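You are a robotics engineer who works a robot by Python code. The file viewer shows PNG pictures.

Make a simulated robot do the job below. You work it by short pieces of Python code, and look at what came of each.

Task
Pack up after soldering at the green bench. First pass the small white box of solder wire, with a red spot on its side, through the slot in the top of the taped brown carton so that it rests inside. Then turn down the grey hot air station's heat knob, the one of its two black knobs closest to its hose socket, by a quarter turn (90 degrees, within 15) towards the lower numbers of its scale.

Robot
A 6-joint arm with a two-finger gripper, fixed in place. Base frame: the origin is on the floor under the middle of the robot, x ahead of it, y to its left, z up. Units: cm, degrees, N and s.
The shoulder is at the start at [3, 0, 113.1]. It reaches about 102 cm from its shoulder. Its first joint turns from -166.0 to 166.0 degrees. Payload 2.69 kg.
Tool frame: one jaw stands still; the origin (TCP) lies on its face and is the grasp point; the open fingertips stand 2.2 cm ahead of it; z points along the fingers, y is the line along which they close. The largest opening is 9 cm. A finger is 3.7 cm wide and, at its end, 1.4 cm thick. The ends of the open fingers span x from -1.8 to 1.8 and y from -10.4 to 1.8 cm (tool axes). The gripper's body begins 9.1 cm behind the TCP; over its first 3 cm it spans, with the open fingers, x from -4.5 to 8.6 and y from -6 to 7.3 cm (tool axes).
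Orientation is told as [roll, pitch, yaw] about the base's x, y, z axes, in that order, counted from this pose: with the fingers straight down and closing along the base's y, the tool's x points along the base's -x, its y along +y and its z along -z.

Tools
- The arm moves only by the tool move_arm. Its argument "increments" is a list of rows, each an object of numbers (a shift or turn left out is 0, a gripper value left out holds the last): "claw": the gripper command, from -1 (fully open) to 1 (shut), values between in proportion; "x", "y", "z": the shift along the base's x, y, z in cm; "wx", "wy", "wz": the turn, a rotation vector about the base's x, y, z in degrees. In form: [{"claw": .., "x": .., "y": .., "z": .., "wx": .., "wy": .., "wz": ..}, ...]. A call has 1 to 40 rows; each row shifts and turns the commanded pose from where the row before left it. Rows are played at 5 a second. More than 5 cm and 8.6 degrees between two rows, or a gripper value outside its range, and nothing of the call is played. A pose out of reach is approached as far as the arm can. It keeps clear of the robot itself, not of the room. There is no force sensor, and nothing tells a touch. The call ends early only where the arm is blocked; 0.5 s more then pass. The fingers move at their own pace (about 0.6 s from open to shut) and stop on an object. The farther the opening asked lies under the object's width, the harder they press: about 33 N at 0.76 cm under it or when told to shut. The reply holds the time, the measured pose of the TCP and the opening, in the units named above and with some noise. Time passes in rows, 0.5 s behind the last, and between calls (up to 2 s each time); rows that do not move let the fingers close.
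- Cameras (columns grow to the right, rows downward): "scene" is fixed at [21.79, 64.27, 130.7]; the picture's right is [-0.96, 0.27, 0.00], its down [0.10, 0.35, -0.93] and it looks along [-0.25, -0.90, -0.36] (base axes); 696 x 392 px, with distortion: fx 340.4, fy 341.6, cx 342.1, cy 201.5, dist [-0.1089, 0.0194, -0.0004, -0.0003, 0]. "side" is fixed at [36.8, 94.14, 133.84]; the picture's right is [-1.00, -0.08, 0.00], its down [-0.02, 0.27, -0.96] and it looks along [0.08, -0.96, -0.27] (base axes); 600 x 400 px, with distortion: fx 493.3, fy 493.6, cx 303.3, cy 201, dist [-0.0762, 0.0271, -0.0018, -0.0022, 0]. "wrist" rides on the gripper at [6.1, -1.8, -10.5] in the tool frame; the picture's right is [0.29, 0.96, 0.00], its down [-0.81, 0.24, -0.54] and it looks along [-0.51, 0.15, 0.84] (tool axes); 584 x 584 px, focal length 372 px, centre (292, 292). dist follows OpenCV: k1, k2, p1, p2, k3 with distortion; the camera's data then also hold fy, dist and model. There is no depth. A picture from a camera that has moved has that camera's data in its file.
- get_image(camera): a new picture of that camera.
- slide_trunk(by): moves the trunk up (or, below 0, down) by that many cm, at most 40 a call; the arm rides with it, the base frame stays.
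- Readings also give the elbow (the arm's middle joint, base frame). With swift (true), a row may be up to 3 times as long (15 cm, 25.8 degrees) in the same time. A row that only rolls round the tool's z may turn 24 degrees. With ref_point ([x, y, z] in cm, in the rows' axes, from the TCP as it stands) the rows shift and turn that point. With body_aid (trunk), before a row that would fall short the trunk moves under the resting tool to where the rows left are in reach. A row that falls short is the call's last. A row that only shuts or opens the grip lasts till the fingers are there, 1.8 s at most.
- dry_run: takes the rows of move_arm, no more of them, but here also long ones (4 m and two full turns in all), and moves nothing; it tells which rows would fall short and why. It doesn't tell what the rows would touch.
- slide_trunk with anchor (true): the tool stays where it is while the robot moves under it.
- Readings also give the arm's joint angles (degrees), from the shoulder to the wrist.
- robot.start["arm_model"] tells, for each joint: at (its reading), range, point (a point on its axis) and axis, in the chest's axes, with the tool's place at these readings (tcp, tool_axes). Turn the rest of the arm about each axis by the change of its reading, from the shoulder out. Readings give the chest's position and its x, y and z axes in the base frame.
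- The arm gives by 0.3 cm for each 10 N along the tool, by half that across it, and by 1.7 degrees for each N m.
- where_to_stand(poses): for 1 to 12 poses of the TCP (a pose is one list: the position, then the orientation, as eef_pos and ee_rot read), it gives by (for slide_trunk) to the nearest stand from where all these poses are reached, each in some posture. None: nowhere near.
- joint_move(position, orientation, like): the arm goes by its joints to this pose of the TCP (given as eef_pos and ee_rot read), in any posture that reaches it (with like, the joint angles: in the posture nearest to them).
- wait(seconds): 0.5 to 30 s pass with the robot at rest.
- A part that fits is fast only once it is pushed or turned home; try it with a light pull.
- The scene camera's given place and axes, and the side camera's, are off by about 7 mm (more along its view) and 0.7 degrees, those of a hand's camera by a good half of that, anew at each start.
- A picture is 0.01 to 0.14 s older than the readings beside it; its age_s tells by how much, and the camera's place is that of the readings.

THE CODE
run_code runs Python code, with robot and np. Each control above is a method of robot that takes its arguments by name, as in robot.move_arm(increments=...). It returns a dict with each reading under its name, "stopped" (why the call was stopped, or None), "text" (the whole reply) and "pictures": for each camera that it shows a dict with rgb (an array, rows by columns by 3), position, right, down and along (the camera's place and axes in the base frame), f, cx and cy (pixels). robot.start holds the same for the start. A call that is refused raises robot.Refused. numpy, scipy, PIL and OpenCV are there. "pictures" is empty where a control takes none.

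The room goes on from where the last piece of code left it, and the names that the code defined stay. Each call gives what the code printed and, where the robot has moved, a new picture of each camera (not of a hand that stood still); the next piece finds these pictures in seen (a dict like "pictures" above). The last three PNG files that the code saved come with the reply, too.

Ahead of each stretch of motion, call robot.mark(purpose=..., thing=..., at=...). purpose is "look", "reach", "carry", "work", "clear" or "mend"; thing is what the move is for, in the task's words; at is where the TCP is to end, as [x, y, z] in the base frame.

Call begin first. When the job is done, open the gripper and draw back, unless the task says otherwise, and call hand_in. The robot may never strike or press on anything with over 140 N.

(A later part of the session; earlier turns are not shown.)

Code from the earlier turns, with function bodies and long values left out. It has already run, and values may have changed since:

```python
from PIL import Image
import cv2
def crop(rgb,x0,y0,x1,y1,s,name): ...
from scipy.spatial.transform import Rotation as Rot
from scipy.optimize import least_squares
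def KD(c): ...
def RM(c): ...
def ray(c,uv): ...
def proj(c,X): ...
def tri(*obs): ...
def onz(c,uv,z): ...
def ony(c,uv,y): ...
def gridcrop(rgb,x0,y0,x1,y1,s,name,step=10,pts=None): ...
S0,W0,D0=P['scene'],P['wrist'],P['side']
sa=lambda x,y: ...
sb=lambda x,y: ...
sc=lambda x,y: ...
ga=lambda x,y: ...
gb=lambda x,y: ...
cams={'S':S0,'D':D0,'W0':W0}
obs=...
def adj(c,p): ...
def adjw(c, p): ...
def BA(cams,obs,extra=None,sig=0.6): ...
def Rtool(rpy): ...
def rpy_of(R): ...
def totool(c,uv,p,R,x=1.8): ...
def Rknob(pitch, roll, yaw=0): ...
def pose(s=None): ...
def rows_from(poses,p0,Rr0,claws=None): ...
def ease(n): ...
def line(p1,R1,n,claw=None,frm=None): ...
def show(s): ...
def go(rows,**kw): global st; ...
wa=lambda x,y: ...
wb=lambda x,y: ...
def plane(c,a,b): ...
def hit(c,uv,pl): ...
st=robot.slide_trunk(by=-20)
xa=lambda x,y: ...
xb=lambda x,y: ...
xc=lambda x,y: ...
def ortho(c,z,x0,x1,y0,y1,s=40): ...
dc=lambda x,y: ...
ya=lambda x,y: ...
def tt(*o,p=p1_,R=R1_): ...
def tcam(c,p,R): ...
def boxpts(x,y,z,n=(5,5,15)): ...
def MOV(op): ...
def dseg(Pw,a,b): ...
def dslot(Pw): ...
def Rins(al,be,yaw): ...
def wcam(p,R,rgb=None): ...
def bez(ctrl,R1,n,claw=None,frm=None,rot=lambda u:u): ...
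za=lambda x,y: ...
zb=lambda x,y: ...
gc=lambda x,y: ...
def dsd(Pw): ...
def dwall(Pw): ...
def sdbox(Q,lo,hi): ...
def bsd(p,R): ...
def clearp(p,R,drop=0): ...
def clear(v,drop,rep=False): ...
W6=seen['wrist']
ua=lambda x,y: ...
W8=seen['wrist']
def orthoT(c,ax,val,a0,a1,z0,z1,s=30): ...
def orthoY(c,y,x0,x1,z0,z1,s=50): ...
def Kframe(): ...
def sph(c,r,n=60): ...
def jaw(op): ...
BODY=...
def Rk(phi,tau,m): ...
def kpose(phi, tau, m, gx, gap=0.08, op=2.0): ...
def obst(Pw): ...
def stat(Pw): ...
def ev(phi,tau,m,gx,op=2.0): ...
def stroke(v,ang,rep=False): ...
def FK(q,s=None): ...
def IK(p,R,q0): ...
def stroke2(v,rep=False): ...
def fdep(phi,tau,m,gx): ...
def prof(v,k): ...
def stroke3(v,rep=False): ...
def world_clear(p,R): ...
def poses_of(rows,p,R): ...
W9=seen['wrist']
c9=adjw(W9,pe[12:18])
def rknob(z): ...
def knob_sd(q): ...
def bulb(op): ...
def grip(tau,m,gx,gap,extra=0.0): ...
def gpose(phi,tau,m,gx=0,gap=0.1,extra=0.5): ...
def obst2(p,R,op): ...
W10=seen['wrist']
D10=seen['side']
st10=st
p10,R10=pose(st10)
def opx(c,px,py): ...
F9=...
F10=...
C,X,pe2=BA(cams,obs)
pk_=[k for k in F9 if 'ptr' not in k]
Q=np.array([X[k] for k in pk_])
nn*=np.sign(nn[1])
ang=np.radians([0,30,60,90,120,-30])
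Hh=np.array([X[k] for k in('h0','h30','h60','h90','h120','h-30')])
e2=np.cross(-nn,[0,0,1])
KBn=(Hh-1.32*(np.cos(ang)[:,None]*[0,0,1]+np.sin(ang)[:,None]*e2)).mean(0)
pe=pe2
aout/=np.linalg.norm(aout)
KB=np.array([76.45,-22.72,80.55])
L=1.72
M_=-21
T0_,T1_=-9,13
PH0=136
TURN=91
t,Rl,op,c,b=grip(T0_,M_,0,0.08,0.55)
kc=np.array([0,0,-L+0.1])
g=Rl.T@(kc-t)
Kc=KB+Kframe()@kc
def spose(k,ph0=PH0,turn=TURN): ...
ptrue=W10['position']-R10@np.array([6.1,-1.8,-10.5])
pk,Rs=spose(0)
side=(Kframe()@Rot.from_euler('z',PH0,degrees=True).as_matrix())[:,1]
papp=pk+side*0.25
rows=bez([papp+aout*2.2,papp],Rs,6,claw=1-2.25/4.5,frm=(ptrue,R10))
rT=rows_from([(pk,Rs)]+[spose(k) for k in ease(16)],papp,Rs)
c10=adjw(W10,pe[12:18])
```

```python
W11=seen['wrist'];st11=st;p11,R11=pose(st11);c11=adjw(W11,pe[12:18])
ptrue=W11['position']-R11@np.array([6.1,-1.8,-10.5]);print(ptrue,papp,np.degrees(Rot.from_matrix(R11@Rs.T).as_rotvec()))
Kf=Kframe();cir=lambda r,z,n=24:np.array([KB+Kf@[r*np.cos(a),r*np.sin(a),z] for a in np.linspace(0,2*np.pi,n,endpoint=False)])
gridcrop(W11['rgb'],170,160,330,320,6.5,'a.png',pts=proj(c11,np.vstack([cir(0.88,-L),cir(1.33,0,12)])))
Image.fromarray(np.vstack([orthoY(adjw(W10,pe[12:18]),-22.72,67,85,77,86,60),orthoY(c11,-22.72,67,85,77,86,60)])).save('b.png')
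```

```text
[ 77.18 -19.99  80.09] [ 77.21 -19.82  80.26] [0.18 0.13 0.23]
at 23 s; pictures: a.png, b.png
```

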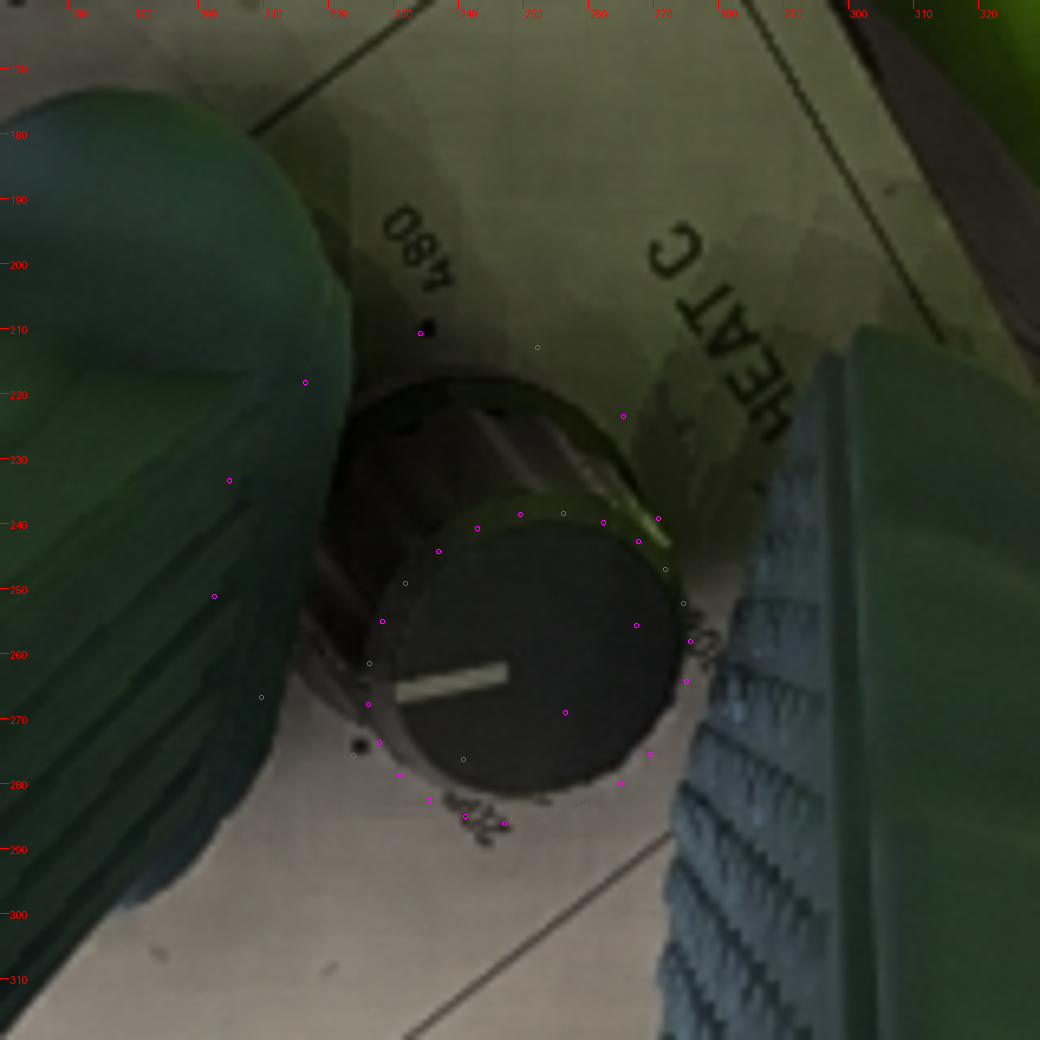

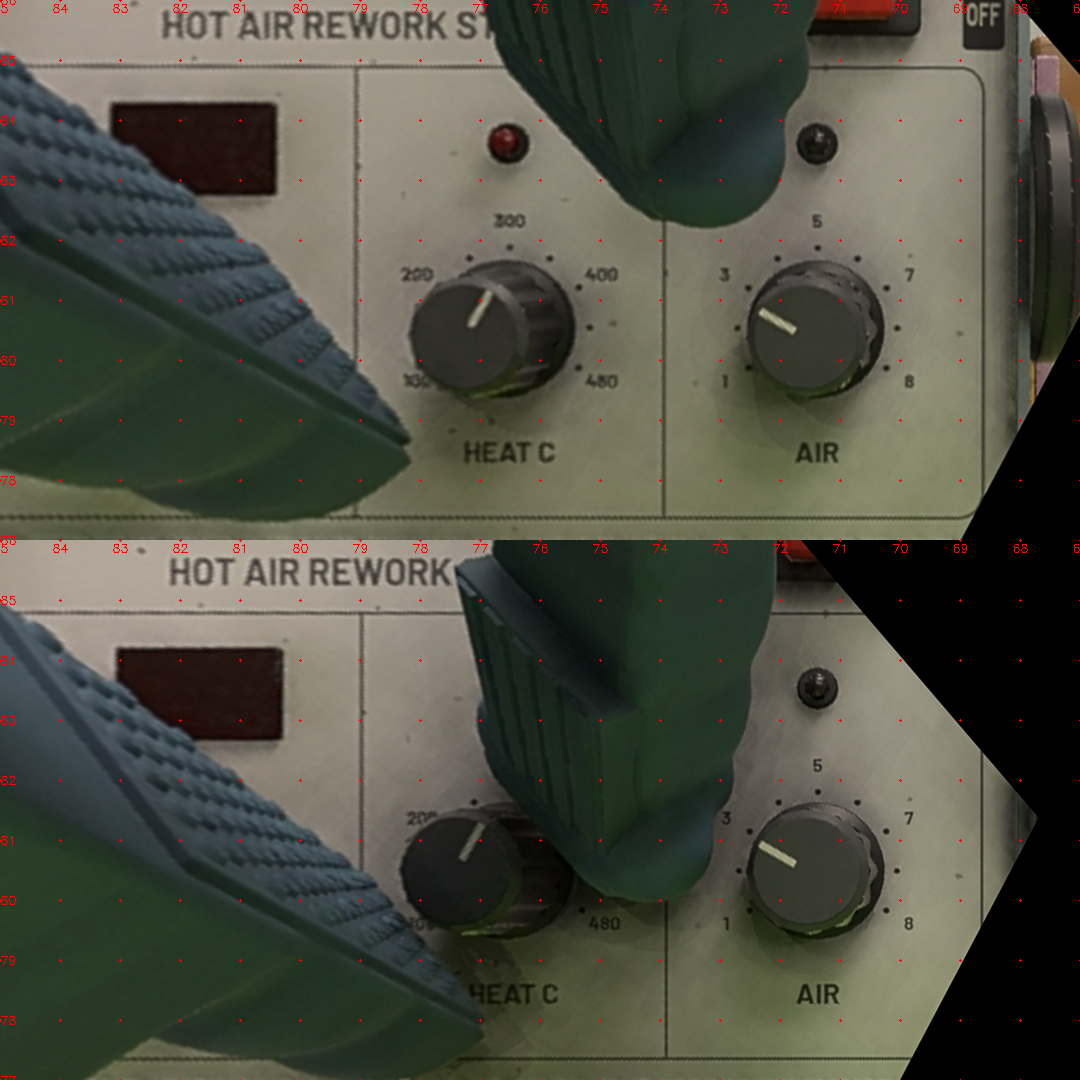

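```python
ims=[]
for i in range(6):
    r=robot.get_image(camera='wrist');w=r['pictures']['wrist'];ims.append(w);print(r.get('time_s'),r.get('eef_pos'),w['position'],w['along']*100,w['age_s'])
W12=dict(ims[-1]);W12['rgb']=np.mean([w['rgb'].astype(float) for w in ims],0).astype(np.uint8)
for k in('position','right','down','along'): W12[k]=np.mean([w[k] for w in ims],0)
print(W11['position'],W12['position'])
c12=adjw(W12,pe[12:18])
br=lambda a:np.clip(255*(a/255.)**0.6,0,255).astype(np.uint8)
gridcrop(br(W12['rgb']),170,160,330,320,6.5,'a.png')
Image.fromarray(np.vstack([orthoY(c11,-22.72,67,85,77,86,60),orthoY(c12,-22.72,67,85,77,86,60)])).save('b.png')
```

```text
None None [70.52 -9.69 80.62] [ 55.8  -82.91  -3.32] 0.048
None None [70.52 -9.69 80.62] [ 55.8  -82.91  -3.32] 0.048
None None [70.52 -9.69 80.62] [ 55.8  -82.91  -3.32] 0.048
None None [70.52 -9.69 80.62] [ 55.8  -82.91  -3.32] 0.048
None None [70.52 -9.69 80.62] [ 55.8  -82.91  -3.32] 0.048
None None [70.52 -9.69 80.62] [ 55.8  -82.91  -3.32] 0.048
[70.52 -9.69 80.62] [70.52 -9.69 80.62]
at 23 s; pictures: a.png, b.png
```

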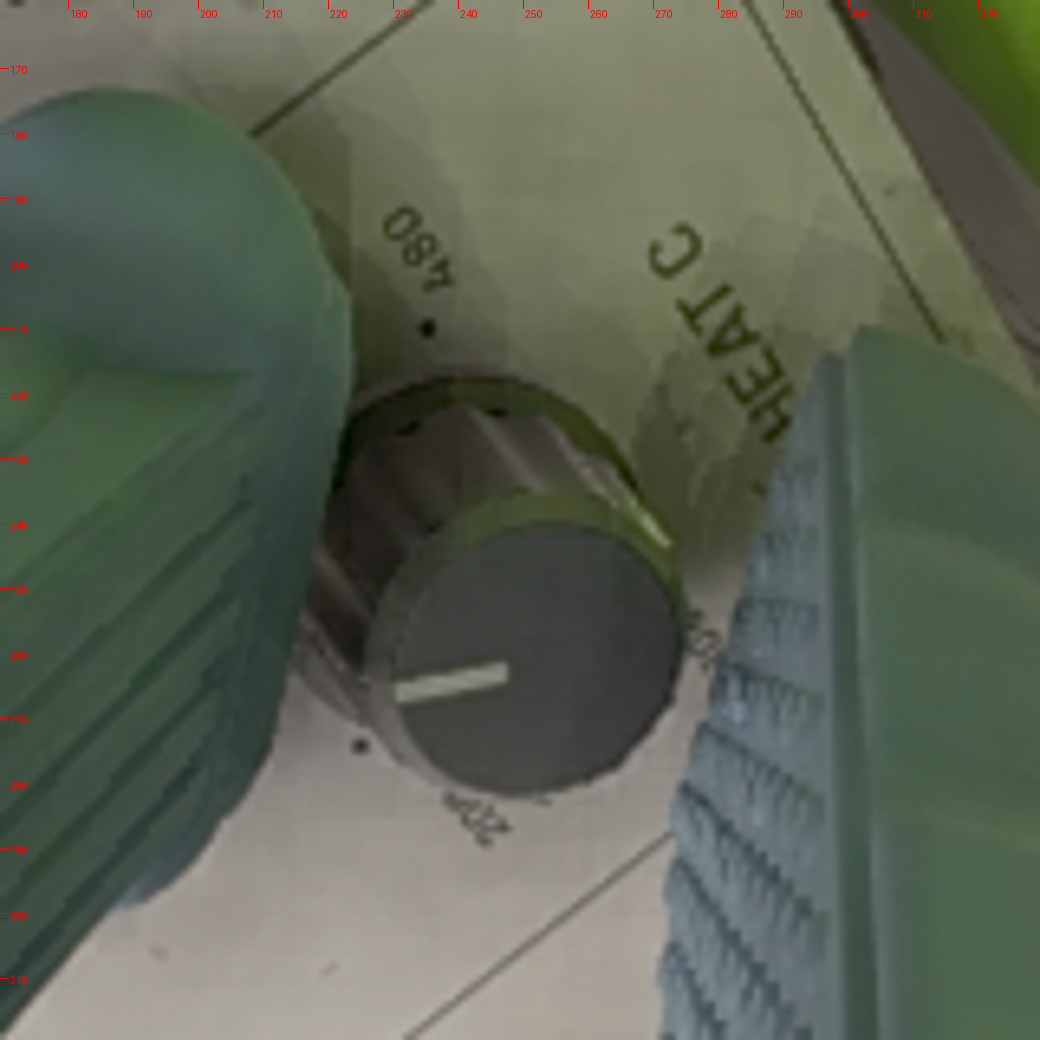

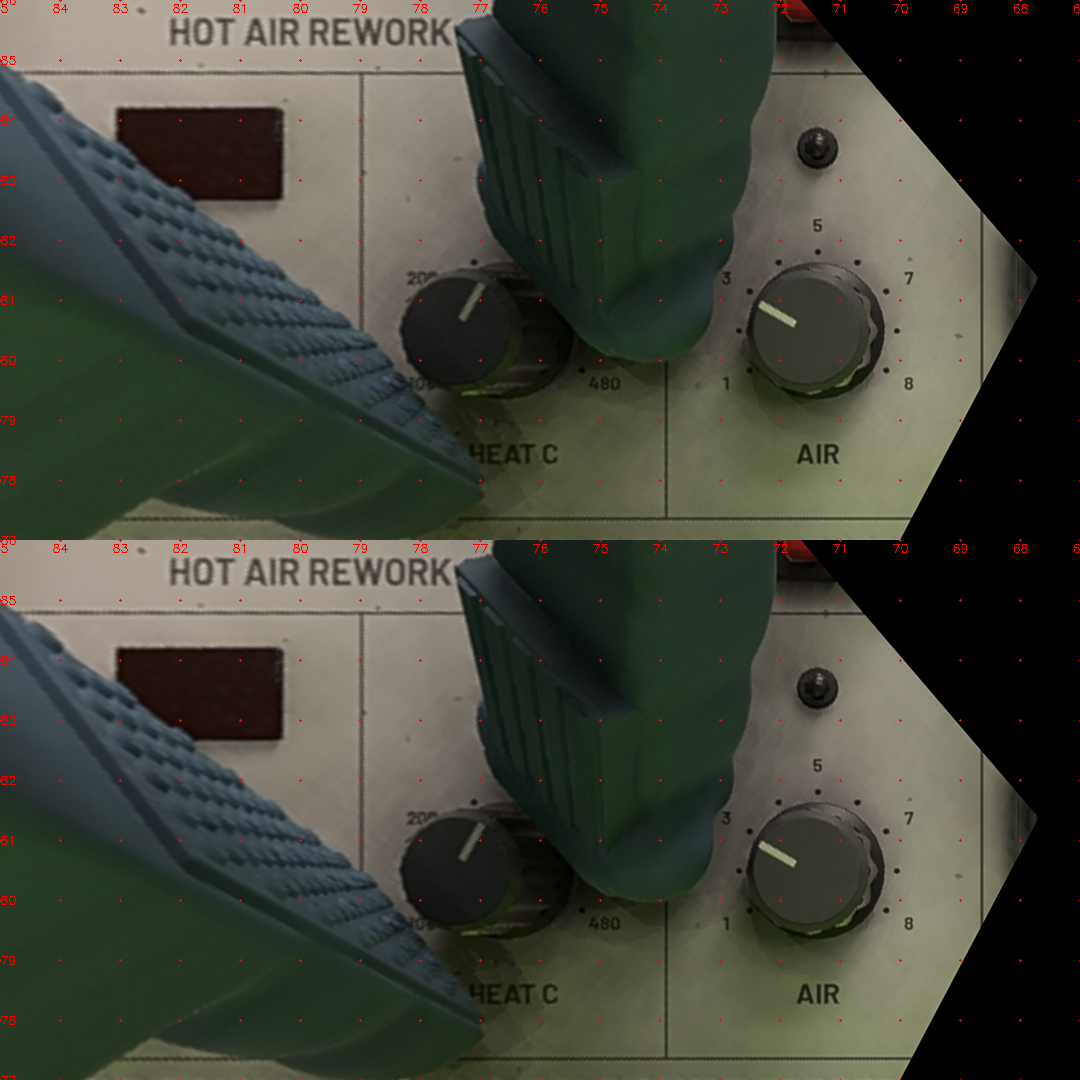

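```python
KB=np.array([76.55,-22.95,80.5]);L=1.72
fc11=ony(c11,(170+540/6.5-.5,160+657/6.5-.5),KB[1]+L);print('face centre',fc11,'model',KB+aout*L,'in tool',R11.T@(fc11-ptrue))
Kc=KB+Kframe()@kc
pk,Rs=spose(0);d=pk-ptrue;print(pk,d,'side',d@side,'axis',d@aout)
robot.mark(purpose='reach',thing="hot air station's heat knob",at=pk.round(2).tolist())
rows=rows_from([(pk,Rs),(pk,Rs)],ptrue,R11,[None,1-1.0/4.5])+[{}]
go(rows)
```

```text
face centre [ 76.6  -21.23  80.47] model [ 76.63 -21.23  80.5 ] in tool [-0.11 -1.05  0.95]
[ 77.13 -20.04  80.38] [-0.04 -0.05  0.29] side -0.2292679638738787 axis -0.05169609032827589
{'stopped': None, 'time_s': 23.6, 'eef_pos': [77.27, -19.97, 80.43], 'ee_rot': [-59.5, -45.5, -15.9], 'finger_gap': 1.85, 'joint angles': [-1.7, 64.0, 0.0, 60.9, -75.4, 74.1, 81.9], 'elbow': [41.16, 1.24, 107.34], 'trunk travel left (down, up)': [0.0, 54.0]}
at 24 s; pictures: scene, wrist, side
```

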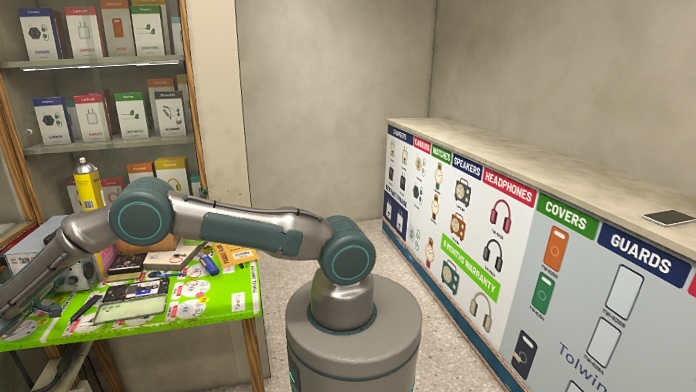

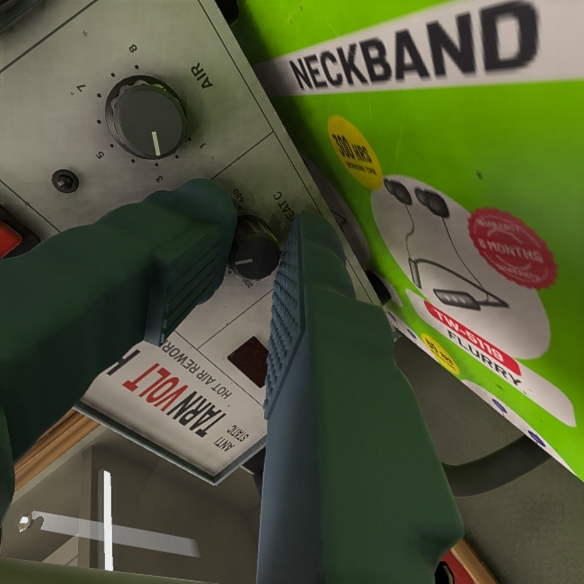

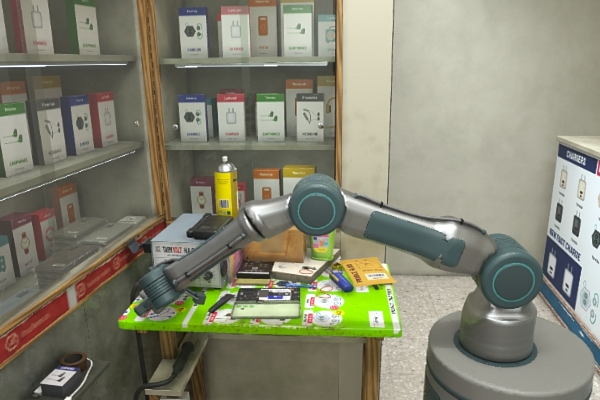

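```python
W13=seen['wrist'];st13=st;p13,R13=pose(st13);c13=adjw(W13,pe[12:18])
def faceview(c,ctr,half=3.0,s=120,depth=None):
    Kf=Kframe();a=np.arange(-half,half,1/s);A,B=np.meshgrid(a,a)
    G=ctr+A[...,None]*Kf[:,1]-B[...,None]*Kf[:,0]
    uv=proj(c,G.reshape(-1,3)).reshape(len(a),len(a),2).astype(np.float32)
    return cv2.remap(c['rgb'],uv[...,0],uv[...,1],cv2.INTER_CUBIC)
def pointer(c,ctr):
    im=faceview(c,ctr,1.0,120).astype(float).mean(2);yy,xx=np.mgrid[:im.shape[0],:im.shape[1]];rr=np.hypot(xx-120,yy-120)
    m=rr<85;bg=np.median(im[m]);thr=bg+0.5*(im[m].max()-bg)
    n,lab,stt,_=cv2.connectedComponentsWithStats(((im>thr)&(rr<100)).astype(np.uint8))
    k=lab[np.unravel_index(np.argmax(np.where(m,im,0)),im.shape)];Q=np.c_[xx[lab==k]-120,120-yy[lab==k]].astype(float)
    v=np.linalg.svd(Q-Q.mean(0),full_matrices=False)[2][0];v*=np.sign(v@Q.mean(0))
    return round(float(np.degrees(np.arctan2(v[0],v[1]))),1),Q.mean(0)/120
FC=KB+aout*L
for c in(adjw(W10,pe[12:18]),c11,c13): print(pointer(c,FC))
rT=rows_from([spose(k,turn=90.5) for k in ease(16)],*spose(0))
print(robot.dry_run(increments=rT)['text'])
robot.mark(purpose='work',thing="hot air station's heat knob",at=spose(1,turn=90.5)[0].round(2).tolist())
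go(rT)
```

```text
(29.6, array([0.19, 0.47]))
(29.9, array([0.24, 0.43]))
(30.1, array([0.27, 0.48]))
every row is in reach
{'stopped': None, 'time_s': 27.1, 'eef_pos': [76.17, -19.95, 80.4], 'ee_rot': [-57.1, 42.9, 14.7], 'finger_gap': 1.81, 'joint angles': [-1.2, 74.0, 0.0, 37.8, -64.4, 90.2, -23.7], 'elbow': [43.08, 0.68, 100.61], 'trunk travel left (down, up)': [0.0, 54.0]}
at 27 s; pictures: scene, wrist, side
```

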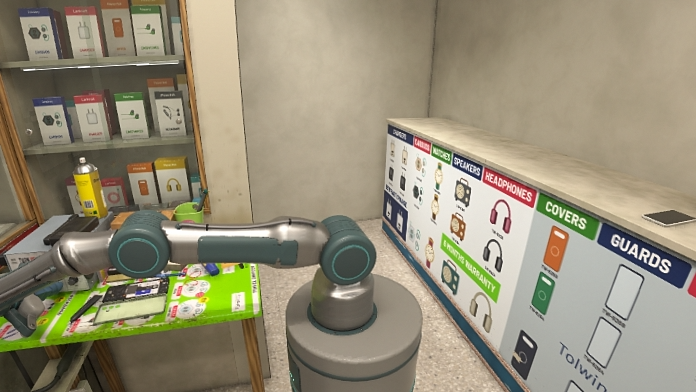

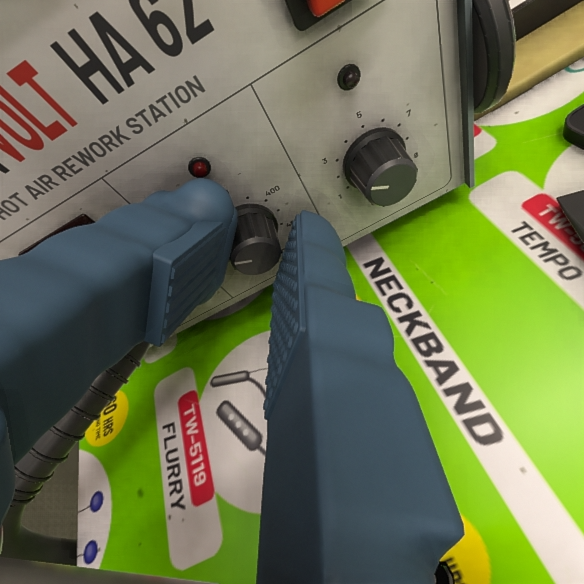

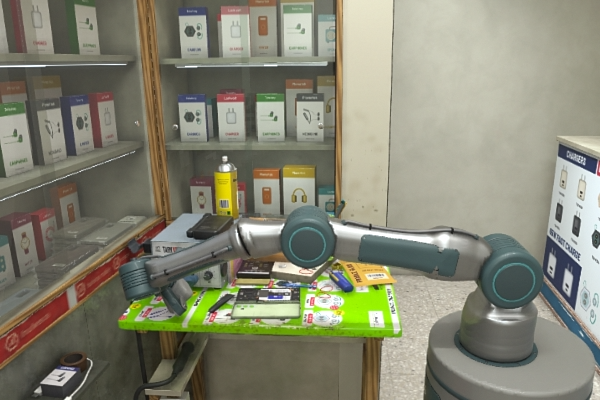

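```python
W14=seen['wrist'];st14=st;p14,R14=pose(st14);c14=adjw(W14,pe[12:18])
print(pointer(c14,FC))
FA=FC+Kframe()[:,1]*5.17
print('air',pointer(c11,FA),pointer(c14,FA))
Image.fromarray(np.vstack([np.hstack([br(faceview(c13,FC,2,120)),br(faceview(c14,FC,2,120))]),orthoY(c14,-22.95,67,83,77,86,60)])).save('a.png')
```

```text
(-63.2, array([-0.59,  0.09]))
air (-60.1, array([-0.43,  0.24])) (-60.0, array([-0.54,  0.14]))
at 27 s; pictures: a.png
```

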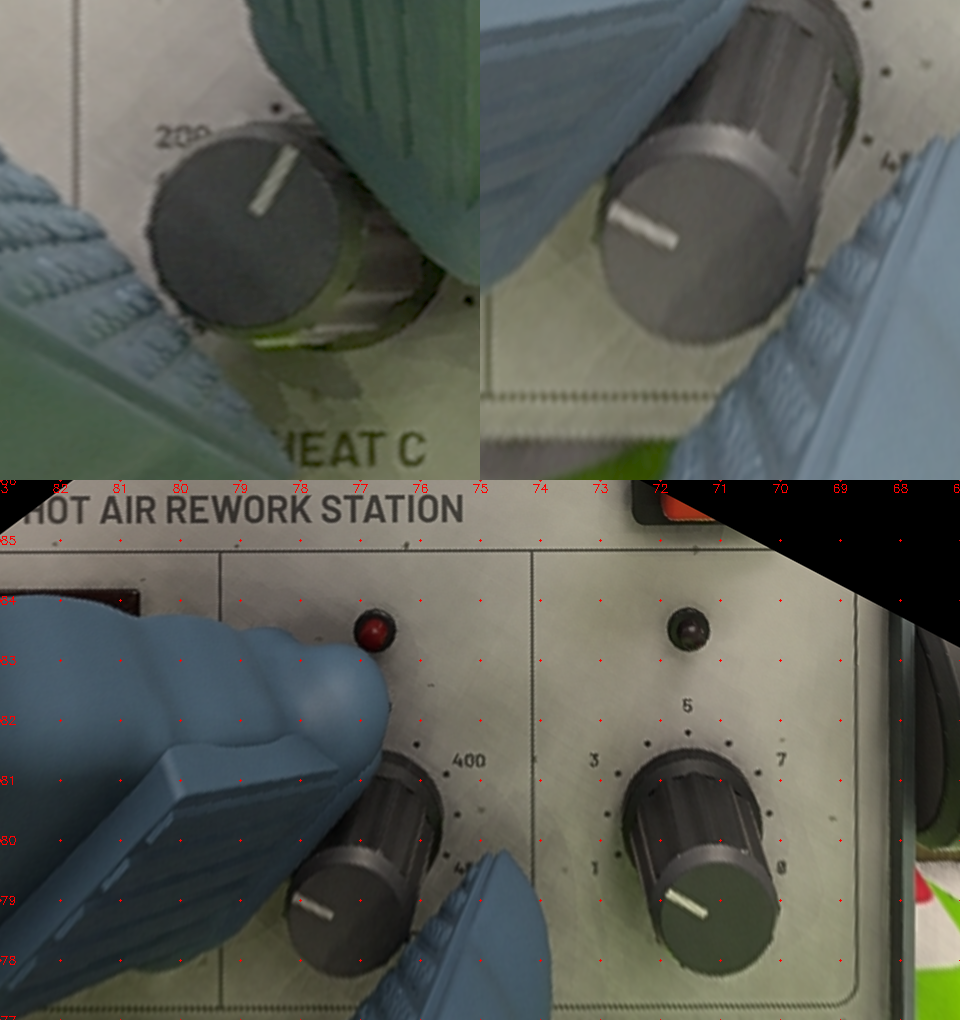

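```python
pe_,Re=spose(1,turn=90.5);side1=(Kframe()@Rot.from_euler('z',45.5,degrees=True).as_matrix())[:,1]
pend=np.array([70,-9,91.0])
p1=pe_+side1*0.2+aout*0.3
cl=[None]*3+[0.2,-0.3,-1,-1,-1]
rows=[dict(claw=1-2.3/4.5)]+rows_from([(p1,Re)],pe_,Re)+bez([p1+aout*4,p1+aout*7+np.array([-2,0,4]),pend],Re,8,claw=cl,frm=(p1,Re))
opn=2.3
for r,(p,R) in zip(rows,poses_of(rows,pe_,Re)):
    opn=4.5*(1-r['claw']) if 'claw' in r else opn
    print(p,round(opn,1),obst2(p,R,opn))
print(robot.dry_run(increments=rows)['text'])
robot.mark(purpose='clear',thing="hot air station's heat knob",at=pend.tolist())
go(rows)
```

```text
[ 76.2  -20.01  80.41] 2.3 [76.73  1.68  0.24  1.29  1.01 -0.01]
[ 76.08 -19.7   80.27] 2.3 [76.62  1.53  0.47  1.32  1.11  0.29]
[ 76.08 -18.71  80.36] 2.3 [76.65  1.62  1.23  1.68  1.23  1.28]
[ 75.79 -16.7   81.09] 2.3 [76.42  2.36  3.3   3.    2.49  3.27]
[ 75.   -14.66  82.68] 2.3 [75.75  3.94  5.85  4.9   4.92  5.26]
[ 73.96 -13.03  84.56] 3.6 [74.89  5.82  7.92  6.89  7.17  6.32]
[ 72.8  -11.63  86.55] 5.9 [73.95  7.82 10.53  8.79 10.01  7.17]
[ 71.55 -10.37  88.59] 9.0 [73.01  9.85 13.98 10.63 13.47  8.75]
[70.49 -9.42 90.24] 9.0 [72.25 11.51 15.94 12.25 15.49  9.65]
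[70. -9. 91.] 9.0 [71.91 12.26 16.84 13.03 16.43 10.04]
every row is in reach
{'stopped': None, 'time_s': 30.8, 'eef_pos': [70.14, -9.12, 90.87], 'ee_rot': [-56.6, 43.3, 14.9], 'finger_gap': 8.96, 'joint angles': [-10.0, 55.4, 0.0, 59.4, -60.5, 96.1, -17.7], 'elbow': [37.99, 6.07, 113.2], 'trunk travel left (down, up)': [0.0, 54.0]}
at 31 s; pictures: scene, wrist, side
```

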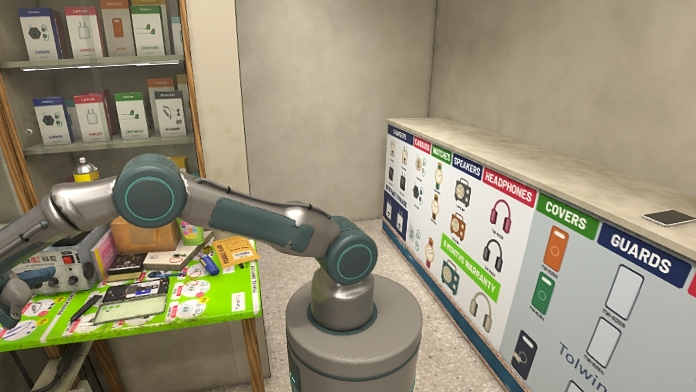

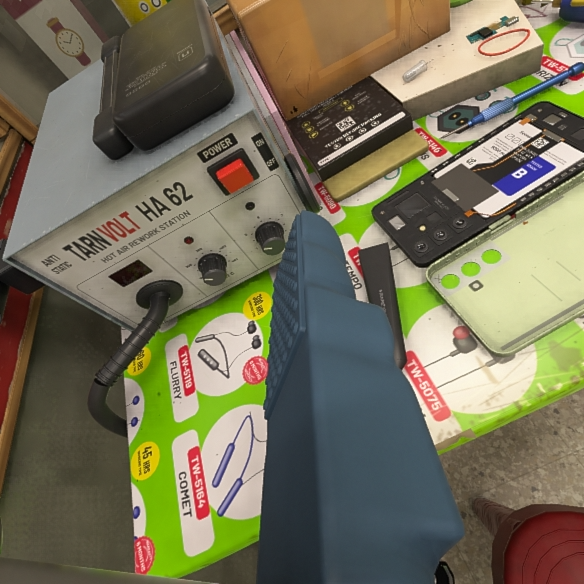

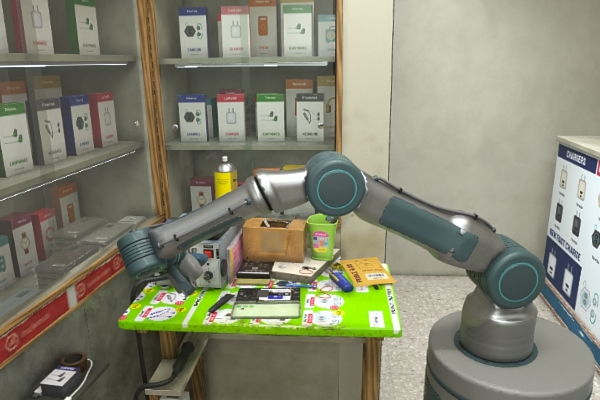

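```python
c15=adjw(seen['wrist'],pe[12:18])
f1=ony(c15,(213.5,275),FC[1]);f2=ony(c15,(273,245),FC[1]+.25);print(f1,pointer(c15,f1),f2,pointer(c15,f2))
Image.fromarray(orthoY(c15,-22.95,67,85,76,90,55)).save('a.png')
a=np.vstack([D0['rgb'][190:340,115:410],seen['side']['rgb'][190:340,115:410]])
Image.fromarray(a).resize((295*4,300*4),Image.BICUBIC).save('b.png')
```

```text
[ 76.71 -21.23  80.94] (-49.0, array([-0.54, -0.12])) [ 71.62 -20.98  80.79] (-58.1, array([-0.48, -0.02]))
at 31 s; pictures: a.png, b.png
```

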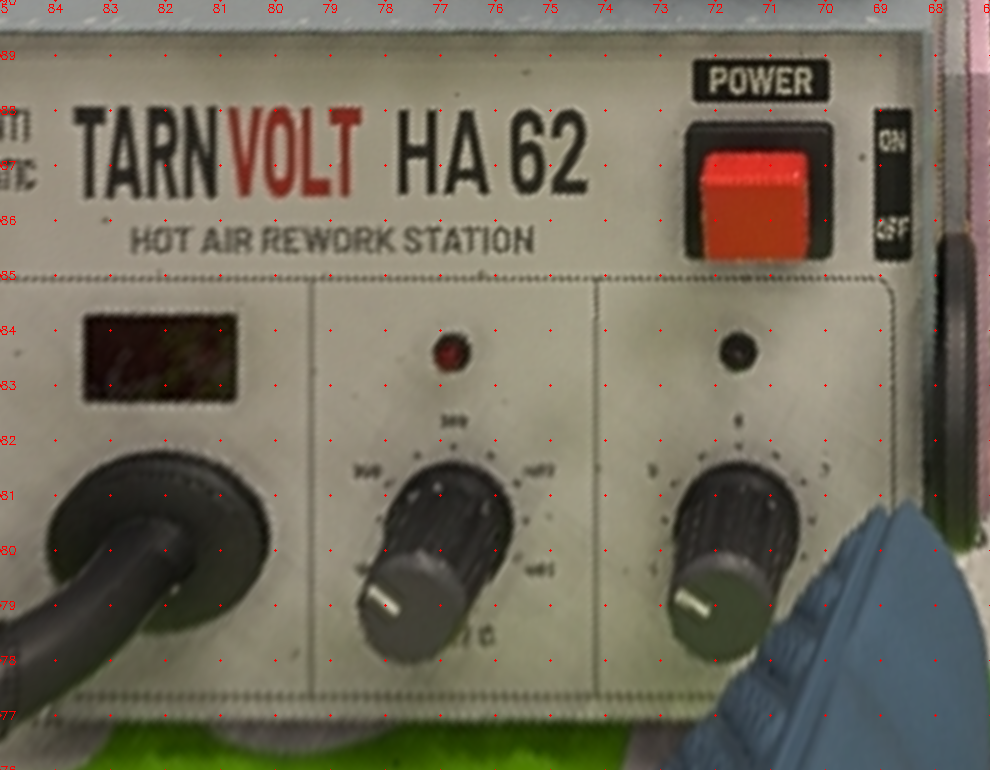

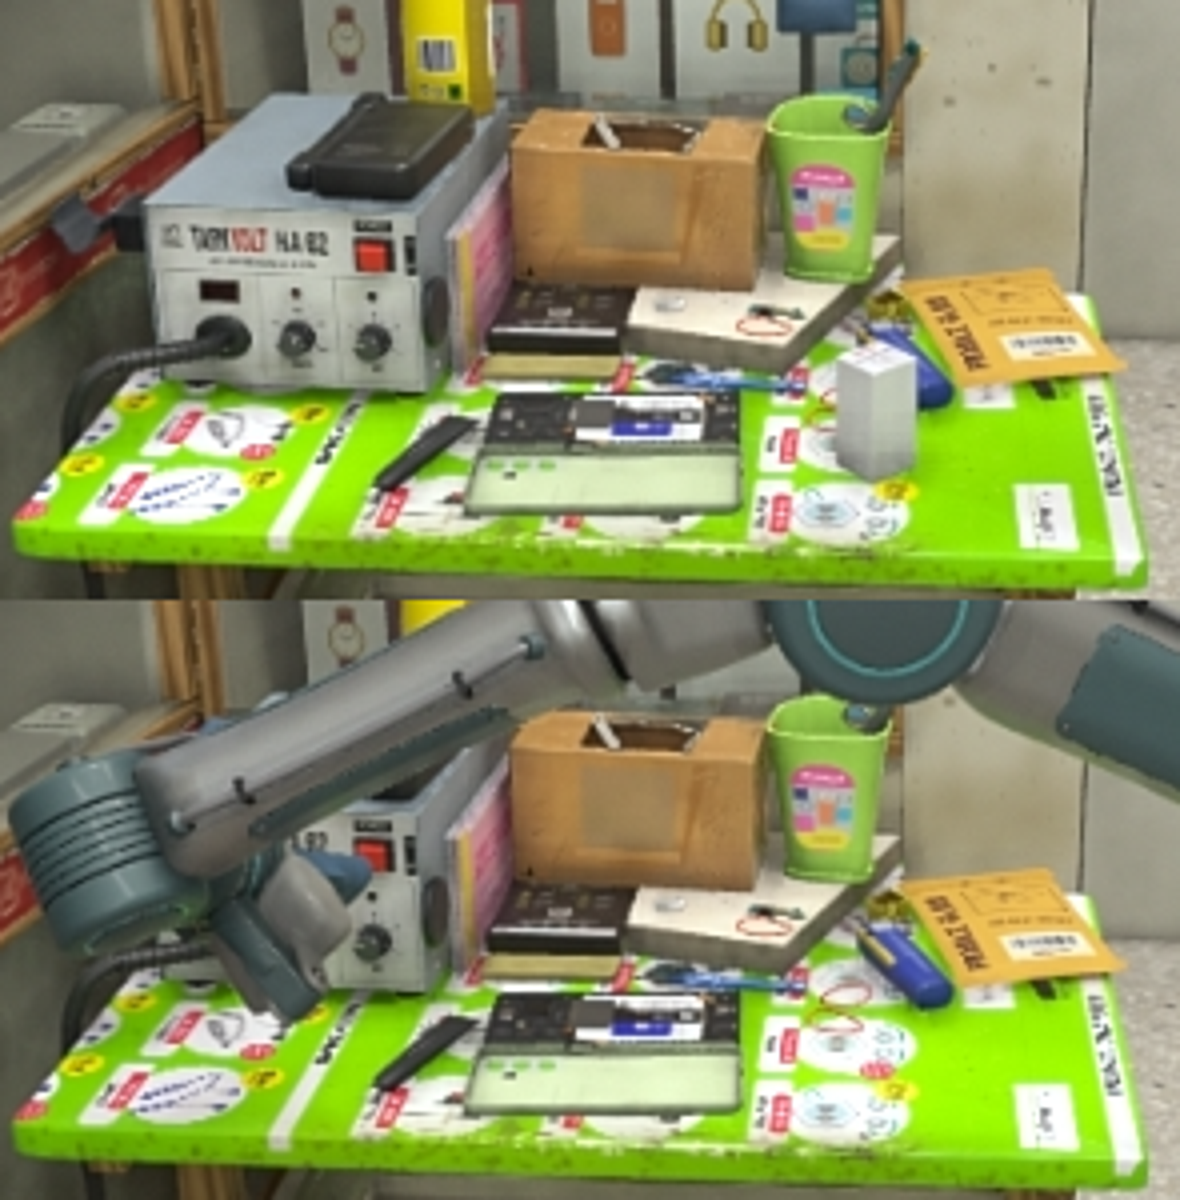

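```python
ims=[robot.get_image(camera='wrist')['pictures']['wrist'] for i in range(8)]
print(np.std([w['rgb'].astype(float) for w in ims],0).mean())
W15=dict(ims[-1]);W15['rgb']=np.mean([w['rgb'].astype(float) for w in ims],0).astype(np.uint8);c15=adjw(W15,pe[12:18])
from scipy.special import erf
def fitptr(c,ctr,a0):
    # fit a blurred bar on the knob's face to the raw pixels
    Kf=Kframe();u0,v0=proj(c,ctr)[0];g=c['rgb'].astype(float).mean(2)
    U=np.array([(u,v) for u in range(int(u0)-40,int(u0)+41) for v in range(int(v0)-40,int(v0)+41)])
    D=np.c_[(U[:,0]-c['cx'])/c['f'],(U[:,1]-c['cy'])/c['f'],np.ones(len(U))]@RM(c)
    Pw=c['position']+D*(((ctr-c['position'])@aout)/(D@aout))[:,None];Q=(Pw-ctr)@Kf[:,[1,0]]
    m=np.hypot(*Q.T)<0.82;U=U[m];I=g[U[:,1],U[:,0]];Q=Q[m]
    sub=np.stack(np.meshgrid(np.linspace(-.5,.5,40),np.linspace(-.5,.5,9)),-1).reshape(-1,2)
    def r(x):
        a=np.radians(x[0]);d=np.array([np.sin(a),np.cos(a)]);n=np.array([d[1],-d[0]])
        S=x[1:3]+sub[:,:1]*x[3]*d+sub[:,1:]*0.11*n;uv=proj(c,ctr+S@Kf[:,[1,0]].T)
        B=np.exp(-((U[:,None]-uv[None])**2).sum(-1)/(2*x[4]**2)).mean(1);A=np.c_[B,np.ones(len(B)),Q]
        return A@np.linalg.lstsq(A,I,rcond=None)[0]-I
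    k=np.argsort(I)[-max(4,len(I)//40):]
    s=least_squares(r,[a0,*Q[k].mean(0),0.62,0.7],loss='soft_l1',f_scale=6,x_scale=[5,.05,.05,.05,.1]);return s.x
FH=FC+[0.2,0,0];
for nm,c,off in(('start',c11,0),('held',c14,1),('now',c15,1),('far start',adjw(W9,pe[12:18]),0)):
    ctr=FC+np.array([0.2,0,-0.1])*off
    print(nm,'heat',fitptr(c,ctr,30 if not off else -55),'air',fitptr(c,ctr+Kframe()[:,1]*5.17,-60))
Image.fromarray(np.vstack([np.hstack([br(faceview(c,FC+[0.2,0,-.1]+Kframe()[:,1]*dx,1.6,150)) for dx in(0,5.17)]) for c in(c14,c15)])).save('a.png')
gridcrop(br(W15['rgb']),185,215,295,295,10,'b.png')
```

```text
3.095153924569573
start heat [32.29  0.05  0.41  0.61  0.15] air [-59.89  -0.43   0.24   0.59   0.39]
held heat [-62.86  -0.43   0.22   0.59   0.29] air [-60.31  -0.38   0.26   0.61   0.37]
now heat [-48.7   -0.39   0.41   0.52  -0.43] air [-58.88  -1.14   0.8    2.24   0.43]
far start heat [28.83  0.19  0.2   0.6   0.43] air [-60.07  -0.42   0.03   0.59   0.39]
at 31 s; pictures: a.png, b.png
```

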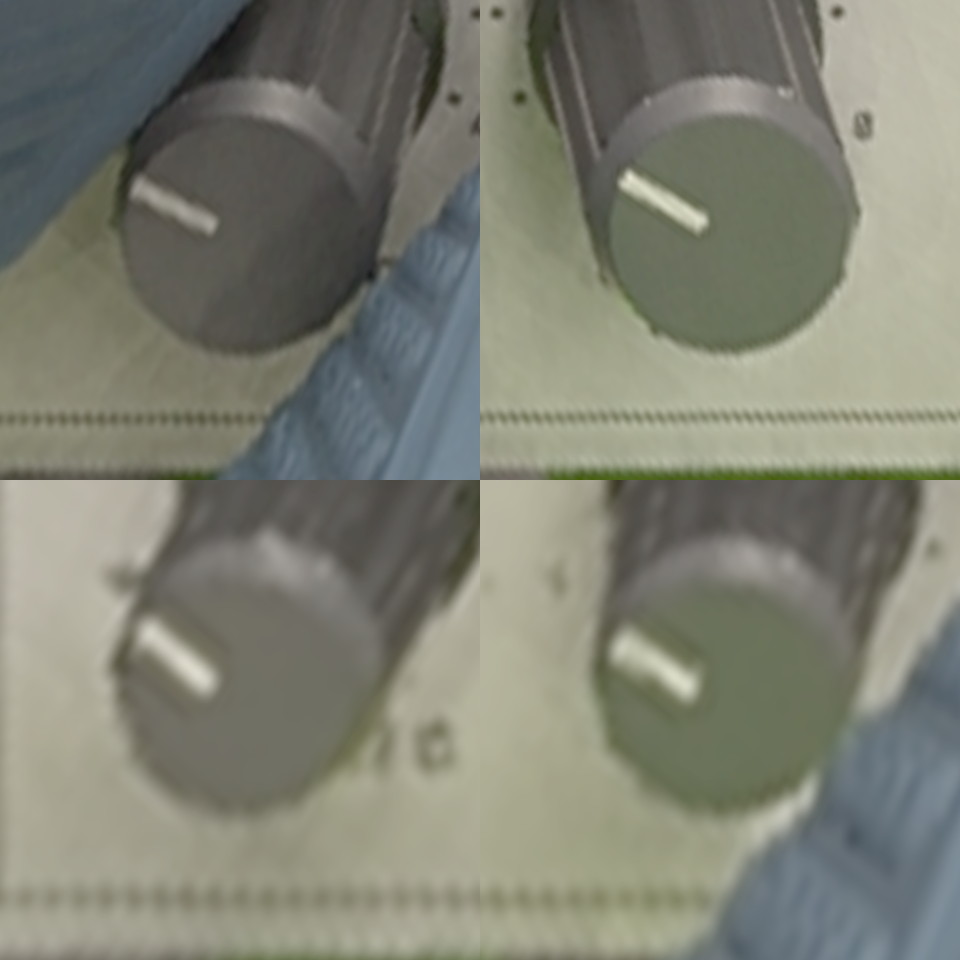

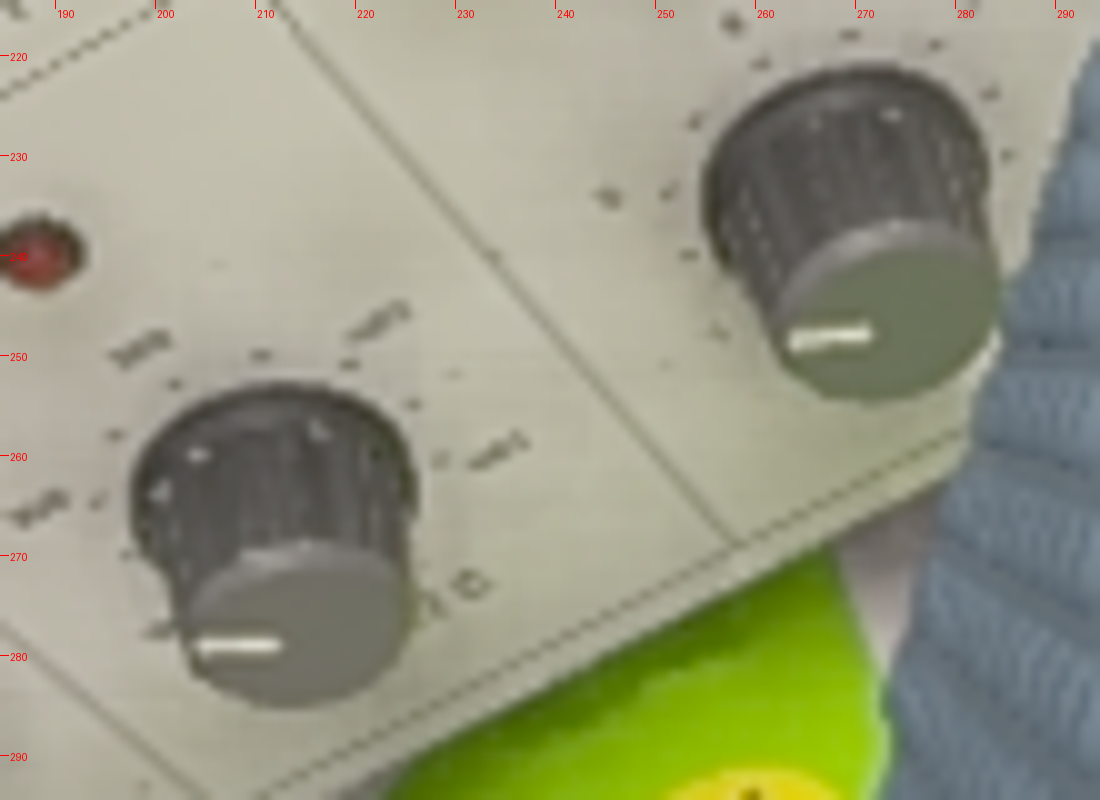

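```python
ims+=[robot.get_image(camera='wrist')['pictures']['wrist'] for i in range(16)]
A15=np.mean([w['rgb'].astype(float) for w in ims],0);g=A15.mean(2)
np.set_printoptions(linewidth=200)
print(g[275:284,201:216].round(0).astype(int));print(g[244:253,261:275].round(0).astype(int))
for (v0,v1,u0,u1) in((276,283,205,212),(245,252,264,271)):
    b=g[v0:v1,u0:u1];bg=np.median(g[v0:v1,u1+3:u1+6]);w=np.clip(b-bg,0,None);cy=(w*np.arange(v0,v1)[:,None]).sum(0)/w.sum(0)
    k=np.polyfit(np.arange(u0,u1),cy,1);print(cy,k)
    a=[ony(c15,(u,np.polyval(k,u)),FC[1]) for u in(u1-1,u0)]
    def onface(uv):
        o,d=ray(c15,uv);return (o+d*((FC-o)@aout)/(d@aout)-FC)@Kframe()[:,[1,0]]
    for dk in(-.04,0,.04):
        d=onface((u0,np.polyval(k,u0)-dk*3))-onface((u1-1,np.polyval(k,u1-1)+dk*3));print(dk,np.degrees(np.arctan2(d[0],d[1])))
Image.fromarray(br(A15[262:292,195:232].astype(np.uint8))).resize((37*24,30*24),Image.NEAREST).save('a.png')
```

```text
[[129  56  45  63  68  67  63  62  62  63  63  63  63  63  63]
 [139  66  51  59  61  61  62  61  62  62  62  63  63  63  63]
 [ 82  55  48  52  54  55  56  55  55  55  56  58  62  63  63]
 [ 73  91  49  52  81  79  78  79  84  85  86  77  60  62  63]
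 [138 141  68  97 172 172 170 173 189 191 190 156  76  61  63]
 [142 146  99  60 104  82  78  79  85  85  86  77  60  62  63]
 [142 142 113  47  54  56  56  56  56  56  57  58  62  63  63]
 [137 137 134  73  50  55  60  62  62  62  63  63  63  63  63]
 [131 130 133 133 120  67  58  60  59  60  62  63  63  62  62]]
[[ 39  43  64  68  65  63  60  59  59  59  58  58  59  59]
 [ 39  46  63  62  62  60  59  59  58  58  58  58  59  59]
 [ 50  52  58  54  57  55  53  53  51  51  58  56  58  59]
 [ 62  50  52  66  71  69  75  77  82  86 103  61  57  59]
 [ 81  47  60 133 147 149 167 172 189 189 172  78  55  59]
 [109  54  65 151 130 122 102  79  83  83  79  56  57  59]
 [114  81  44  69  64  62  56  52  52  52  54  57  58  59]
 [115 102  55  44  55  56  58  59  59  59  59  58  58  58]
 [113 116  99  66  54  55  59  59  59  59  59  58  58  58]]
[279.14 279.02 279.   279.   279.   279.   279.  ] [ -0.02 282.4 ]
-0.04 -53.554780801628226
0 -50.14270717947776
0.04 -46.775000874419774
[248.52 248.34 248.33 248.15 248.02 248.   247.98] [ -0.09 272.83]
-0.04 -61.331624167977786
0 -58.266127221053495
0.04 -55.2296777139379
at 31 s; pictures: a.png
```

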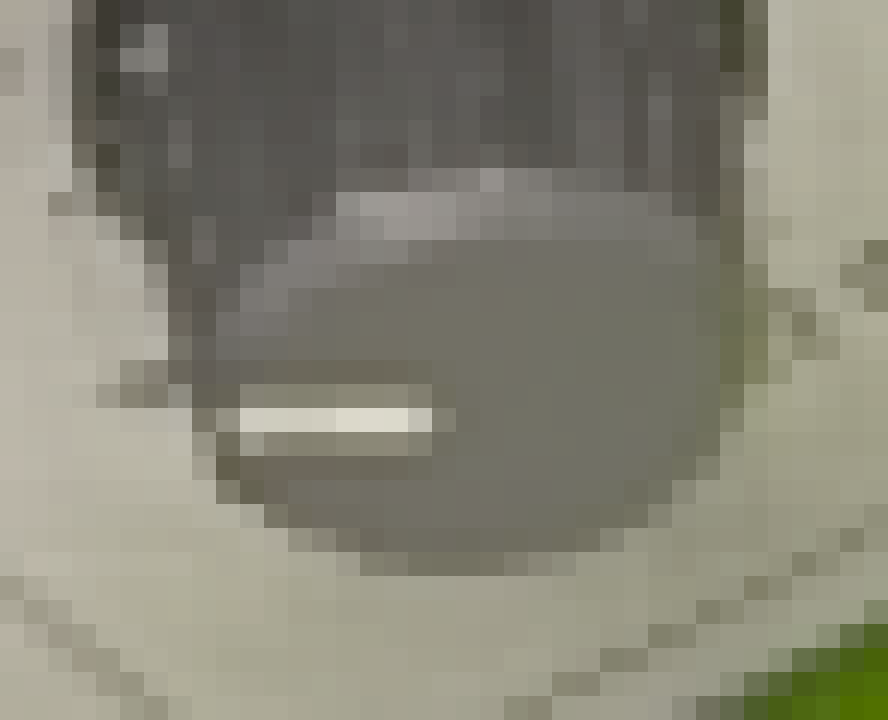

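```python
st=robot.wait(seconds=2);show(st)
ims=[robot.get_image(camera='wrist')['pictures']['wrist'] for i in range(12)]
A16=np.mean([w['rgb'].astype(float) for w in ims],0);g=A16.mean(2)
print(ims[-1]['position'],W15['position'])
print(g[275:284,201:216].round(0).astype(int));print(g[244:253,261:275].round(0).astype(int))
W16=dict(ims[-1]);W16['rgb']=A16.astype(np.uint8);c16=adjw(W16,pe[12:18])
print(pointer(c16,f1),pointer(c16,f2))
# independent check: pointer's middle against the centre of the knob's face, heat against air
Image.fromarray(np.hstack([br(faceview(c16,FC+[0.2,0,0.05]+Kframe()[:,1]*dx,1.25,220)) for dx in(0,5.17)])).save('a.png')
```

```text
{'stopped': None, 'time_s': 32.8, 'eef_pos': [70.14, -9.14, 90.86], 'ee_rot': [-56.6, 43.3, 14.9], 'finger_gap': 8.96, 'joint angles': [-10.0, 55.4, 0.0, 59.4, -60.5, 96.0, -17.7], 'elbow': [37.99, 6.07, 113.2], 'trunk travel left (down, up)': [0.0, 54.0]}
[ 68.71  -1.41 100.43] [ 68.72  -1.39 100.43]
[[112  50  42  62  68  69  63  62  62  62  62  62  62  62  62]
 [130  60  52  62  63  61  60  61  62  62  61  62  62  62  62]
 [ 96  67  51  57  58  61  61  59  57  56  56  58  61  62  62]
 [ 72  82  51  51  62  57  58  69  73  72  78  75  59  62  63]
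 [121 146  66  54 104  73  66 126 150 151 168 152  76  60  63]
 [140 144  82  67 152 130  67  71 100 100 105 102  64  62  63]
 [139 141 115  53  72  70  58  57  60  60  60  63  61  63  63]
 [136 137 135  75  50  54  59  61  61  61  61  62  63  63  63]
 [131 129 133 126  84  62  57  59  61  62  63  63  63  64  63]]
[[ 40  44  65  71  69  62  59  60  59  58  59  59  59  59]
 [ 38  47  65  66  60  59  60  59  59  58  59  59  59  59]
 [ 43  54  61  62  59  57  56  55  54  53  54  57  58  59]
 [ 54  53  55  55  57  55  61  61  68  76  78  56  58  59]
 [ 79  50  52  90 102 103 122 122 146 166 168  78  56  59]
 [ 95  49  81 192 175 166 147 122 120 104 103  60  56  58]
 [112  68  45  86  78  75  68  61  61  55  57  56  58  58]
 [113  94  49  41  53  54  54  55  55  56  57  58  58  58]
 [114 116  86  53  54  57  58  58  58  58  58  58  58  57]]
(-45.1, array([-0.41, -0.21])) (-62.4, array([-0.49, -0.03]))
at 33 s; pictures: scene, wrist, side, a.png
```

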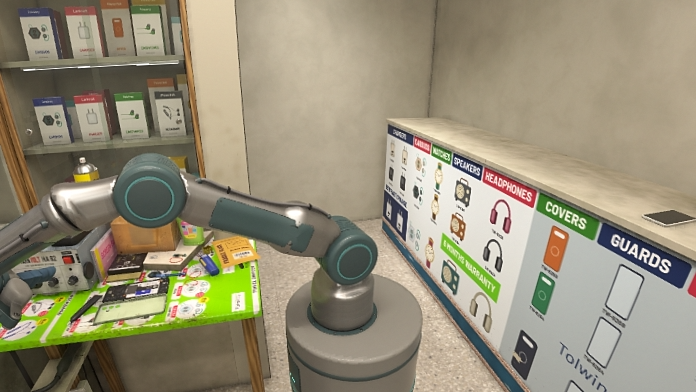

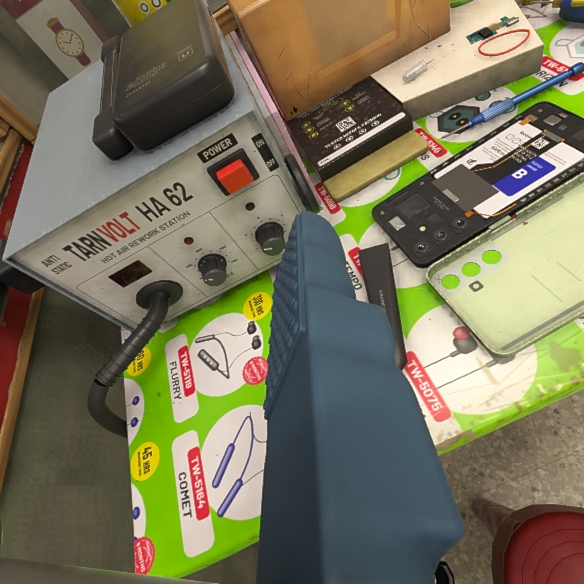

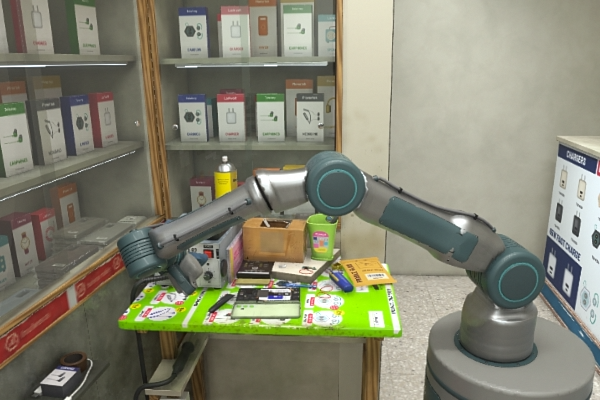

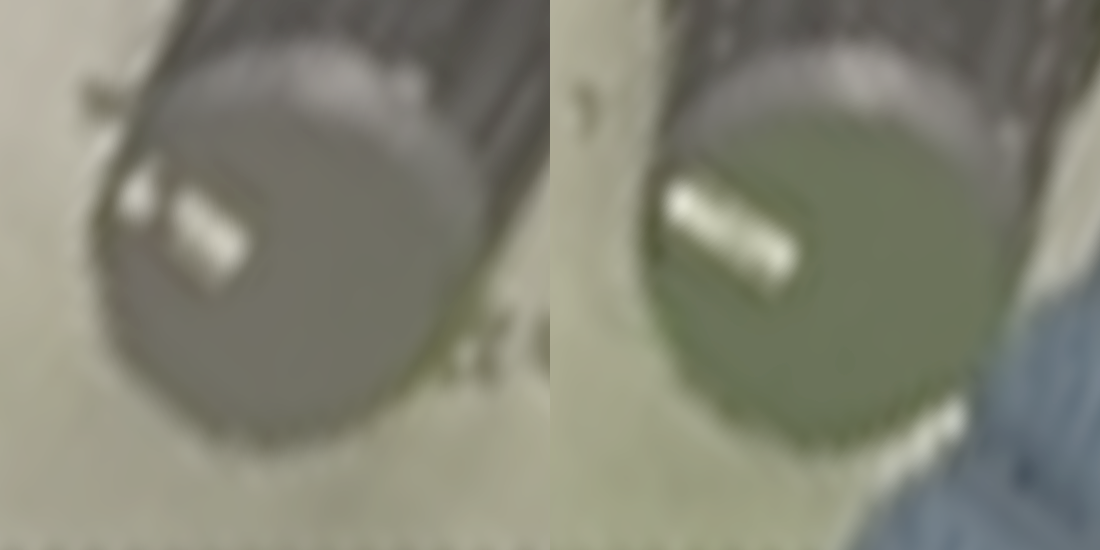

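Request:
hand_in()

```text
Handed in.
```

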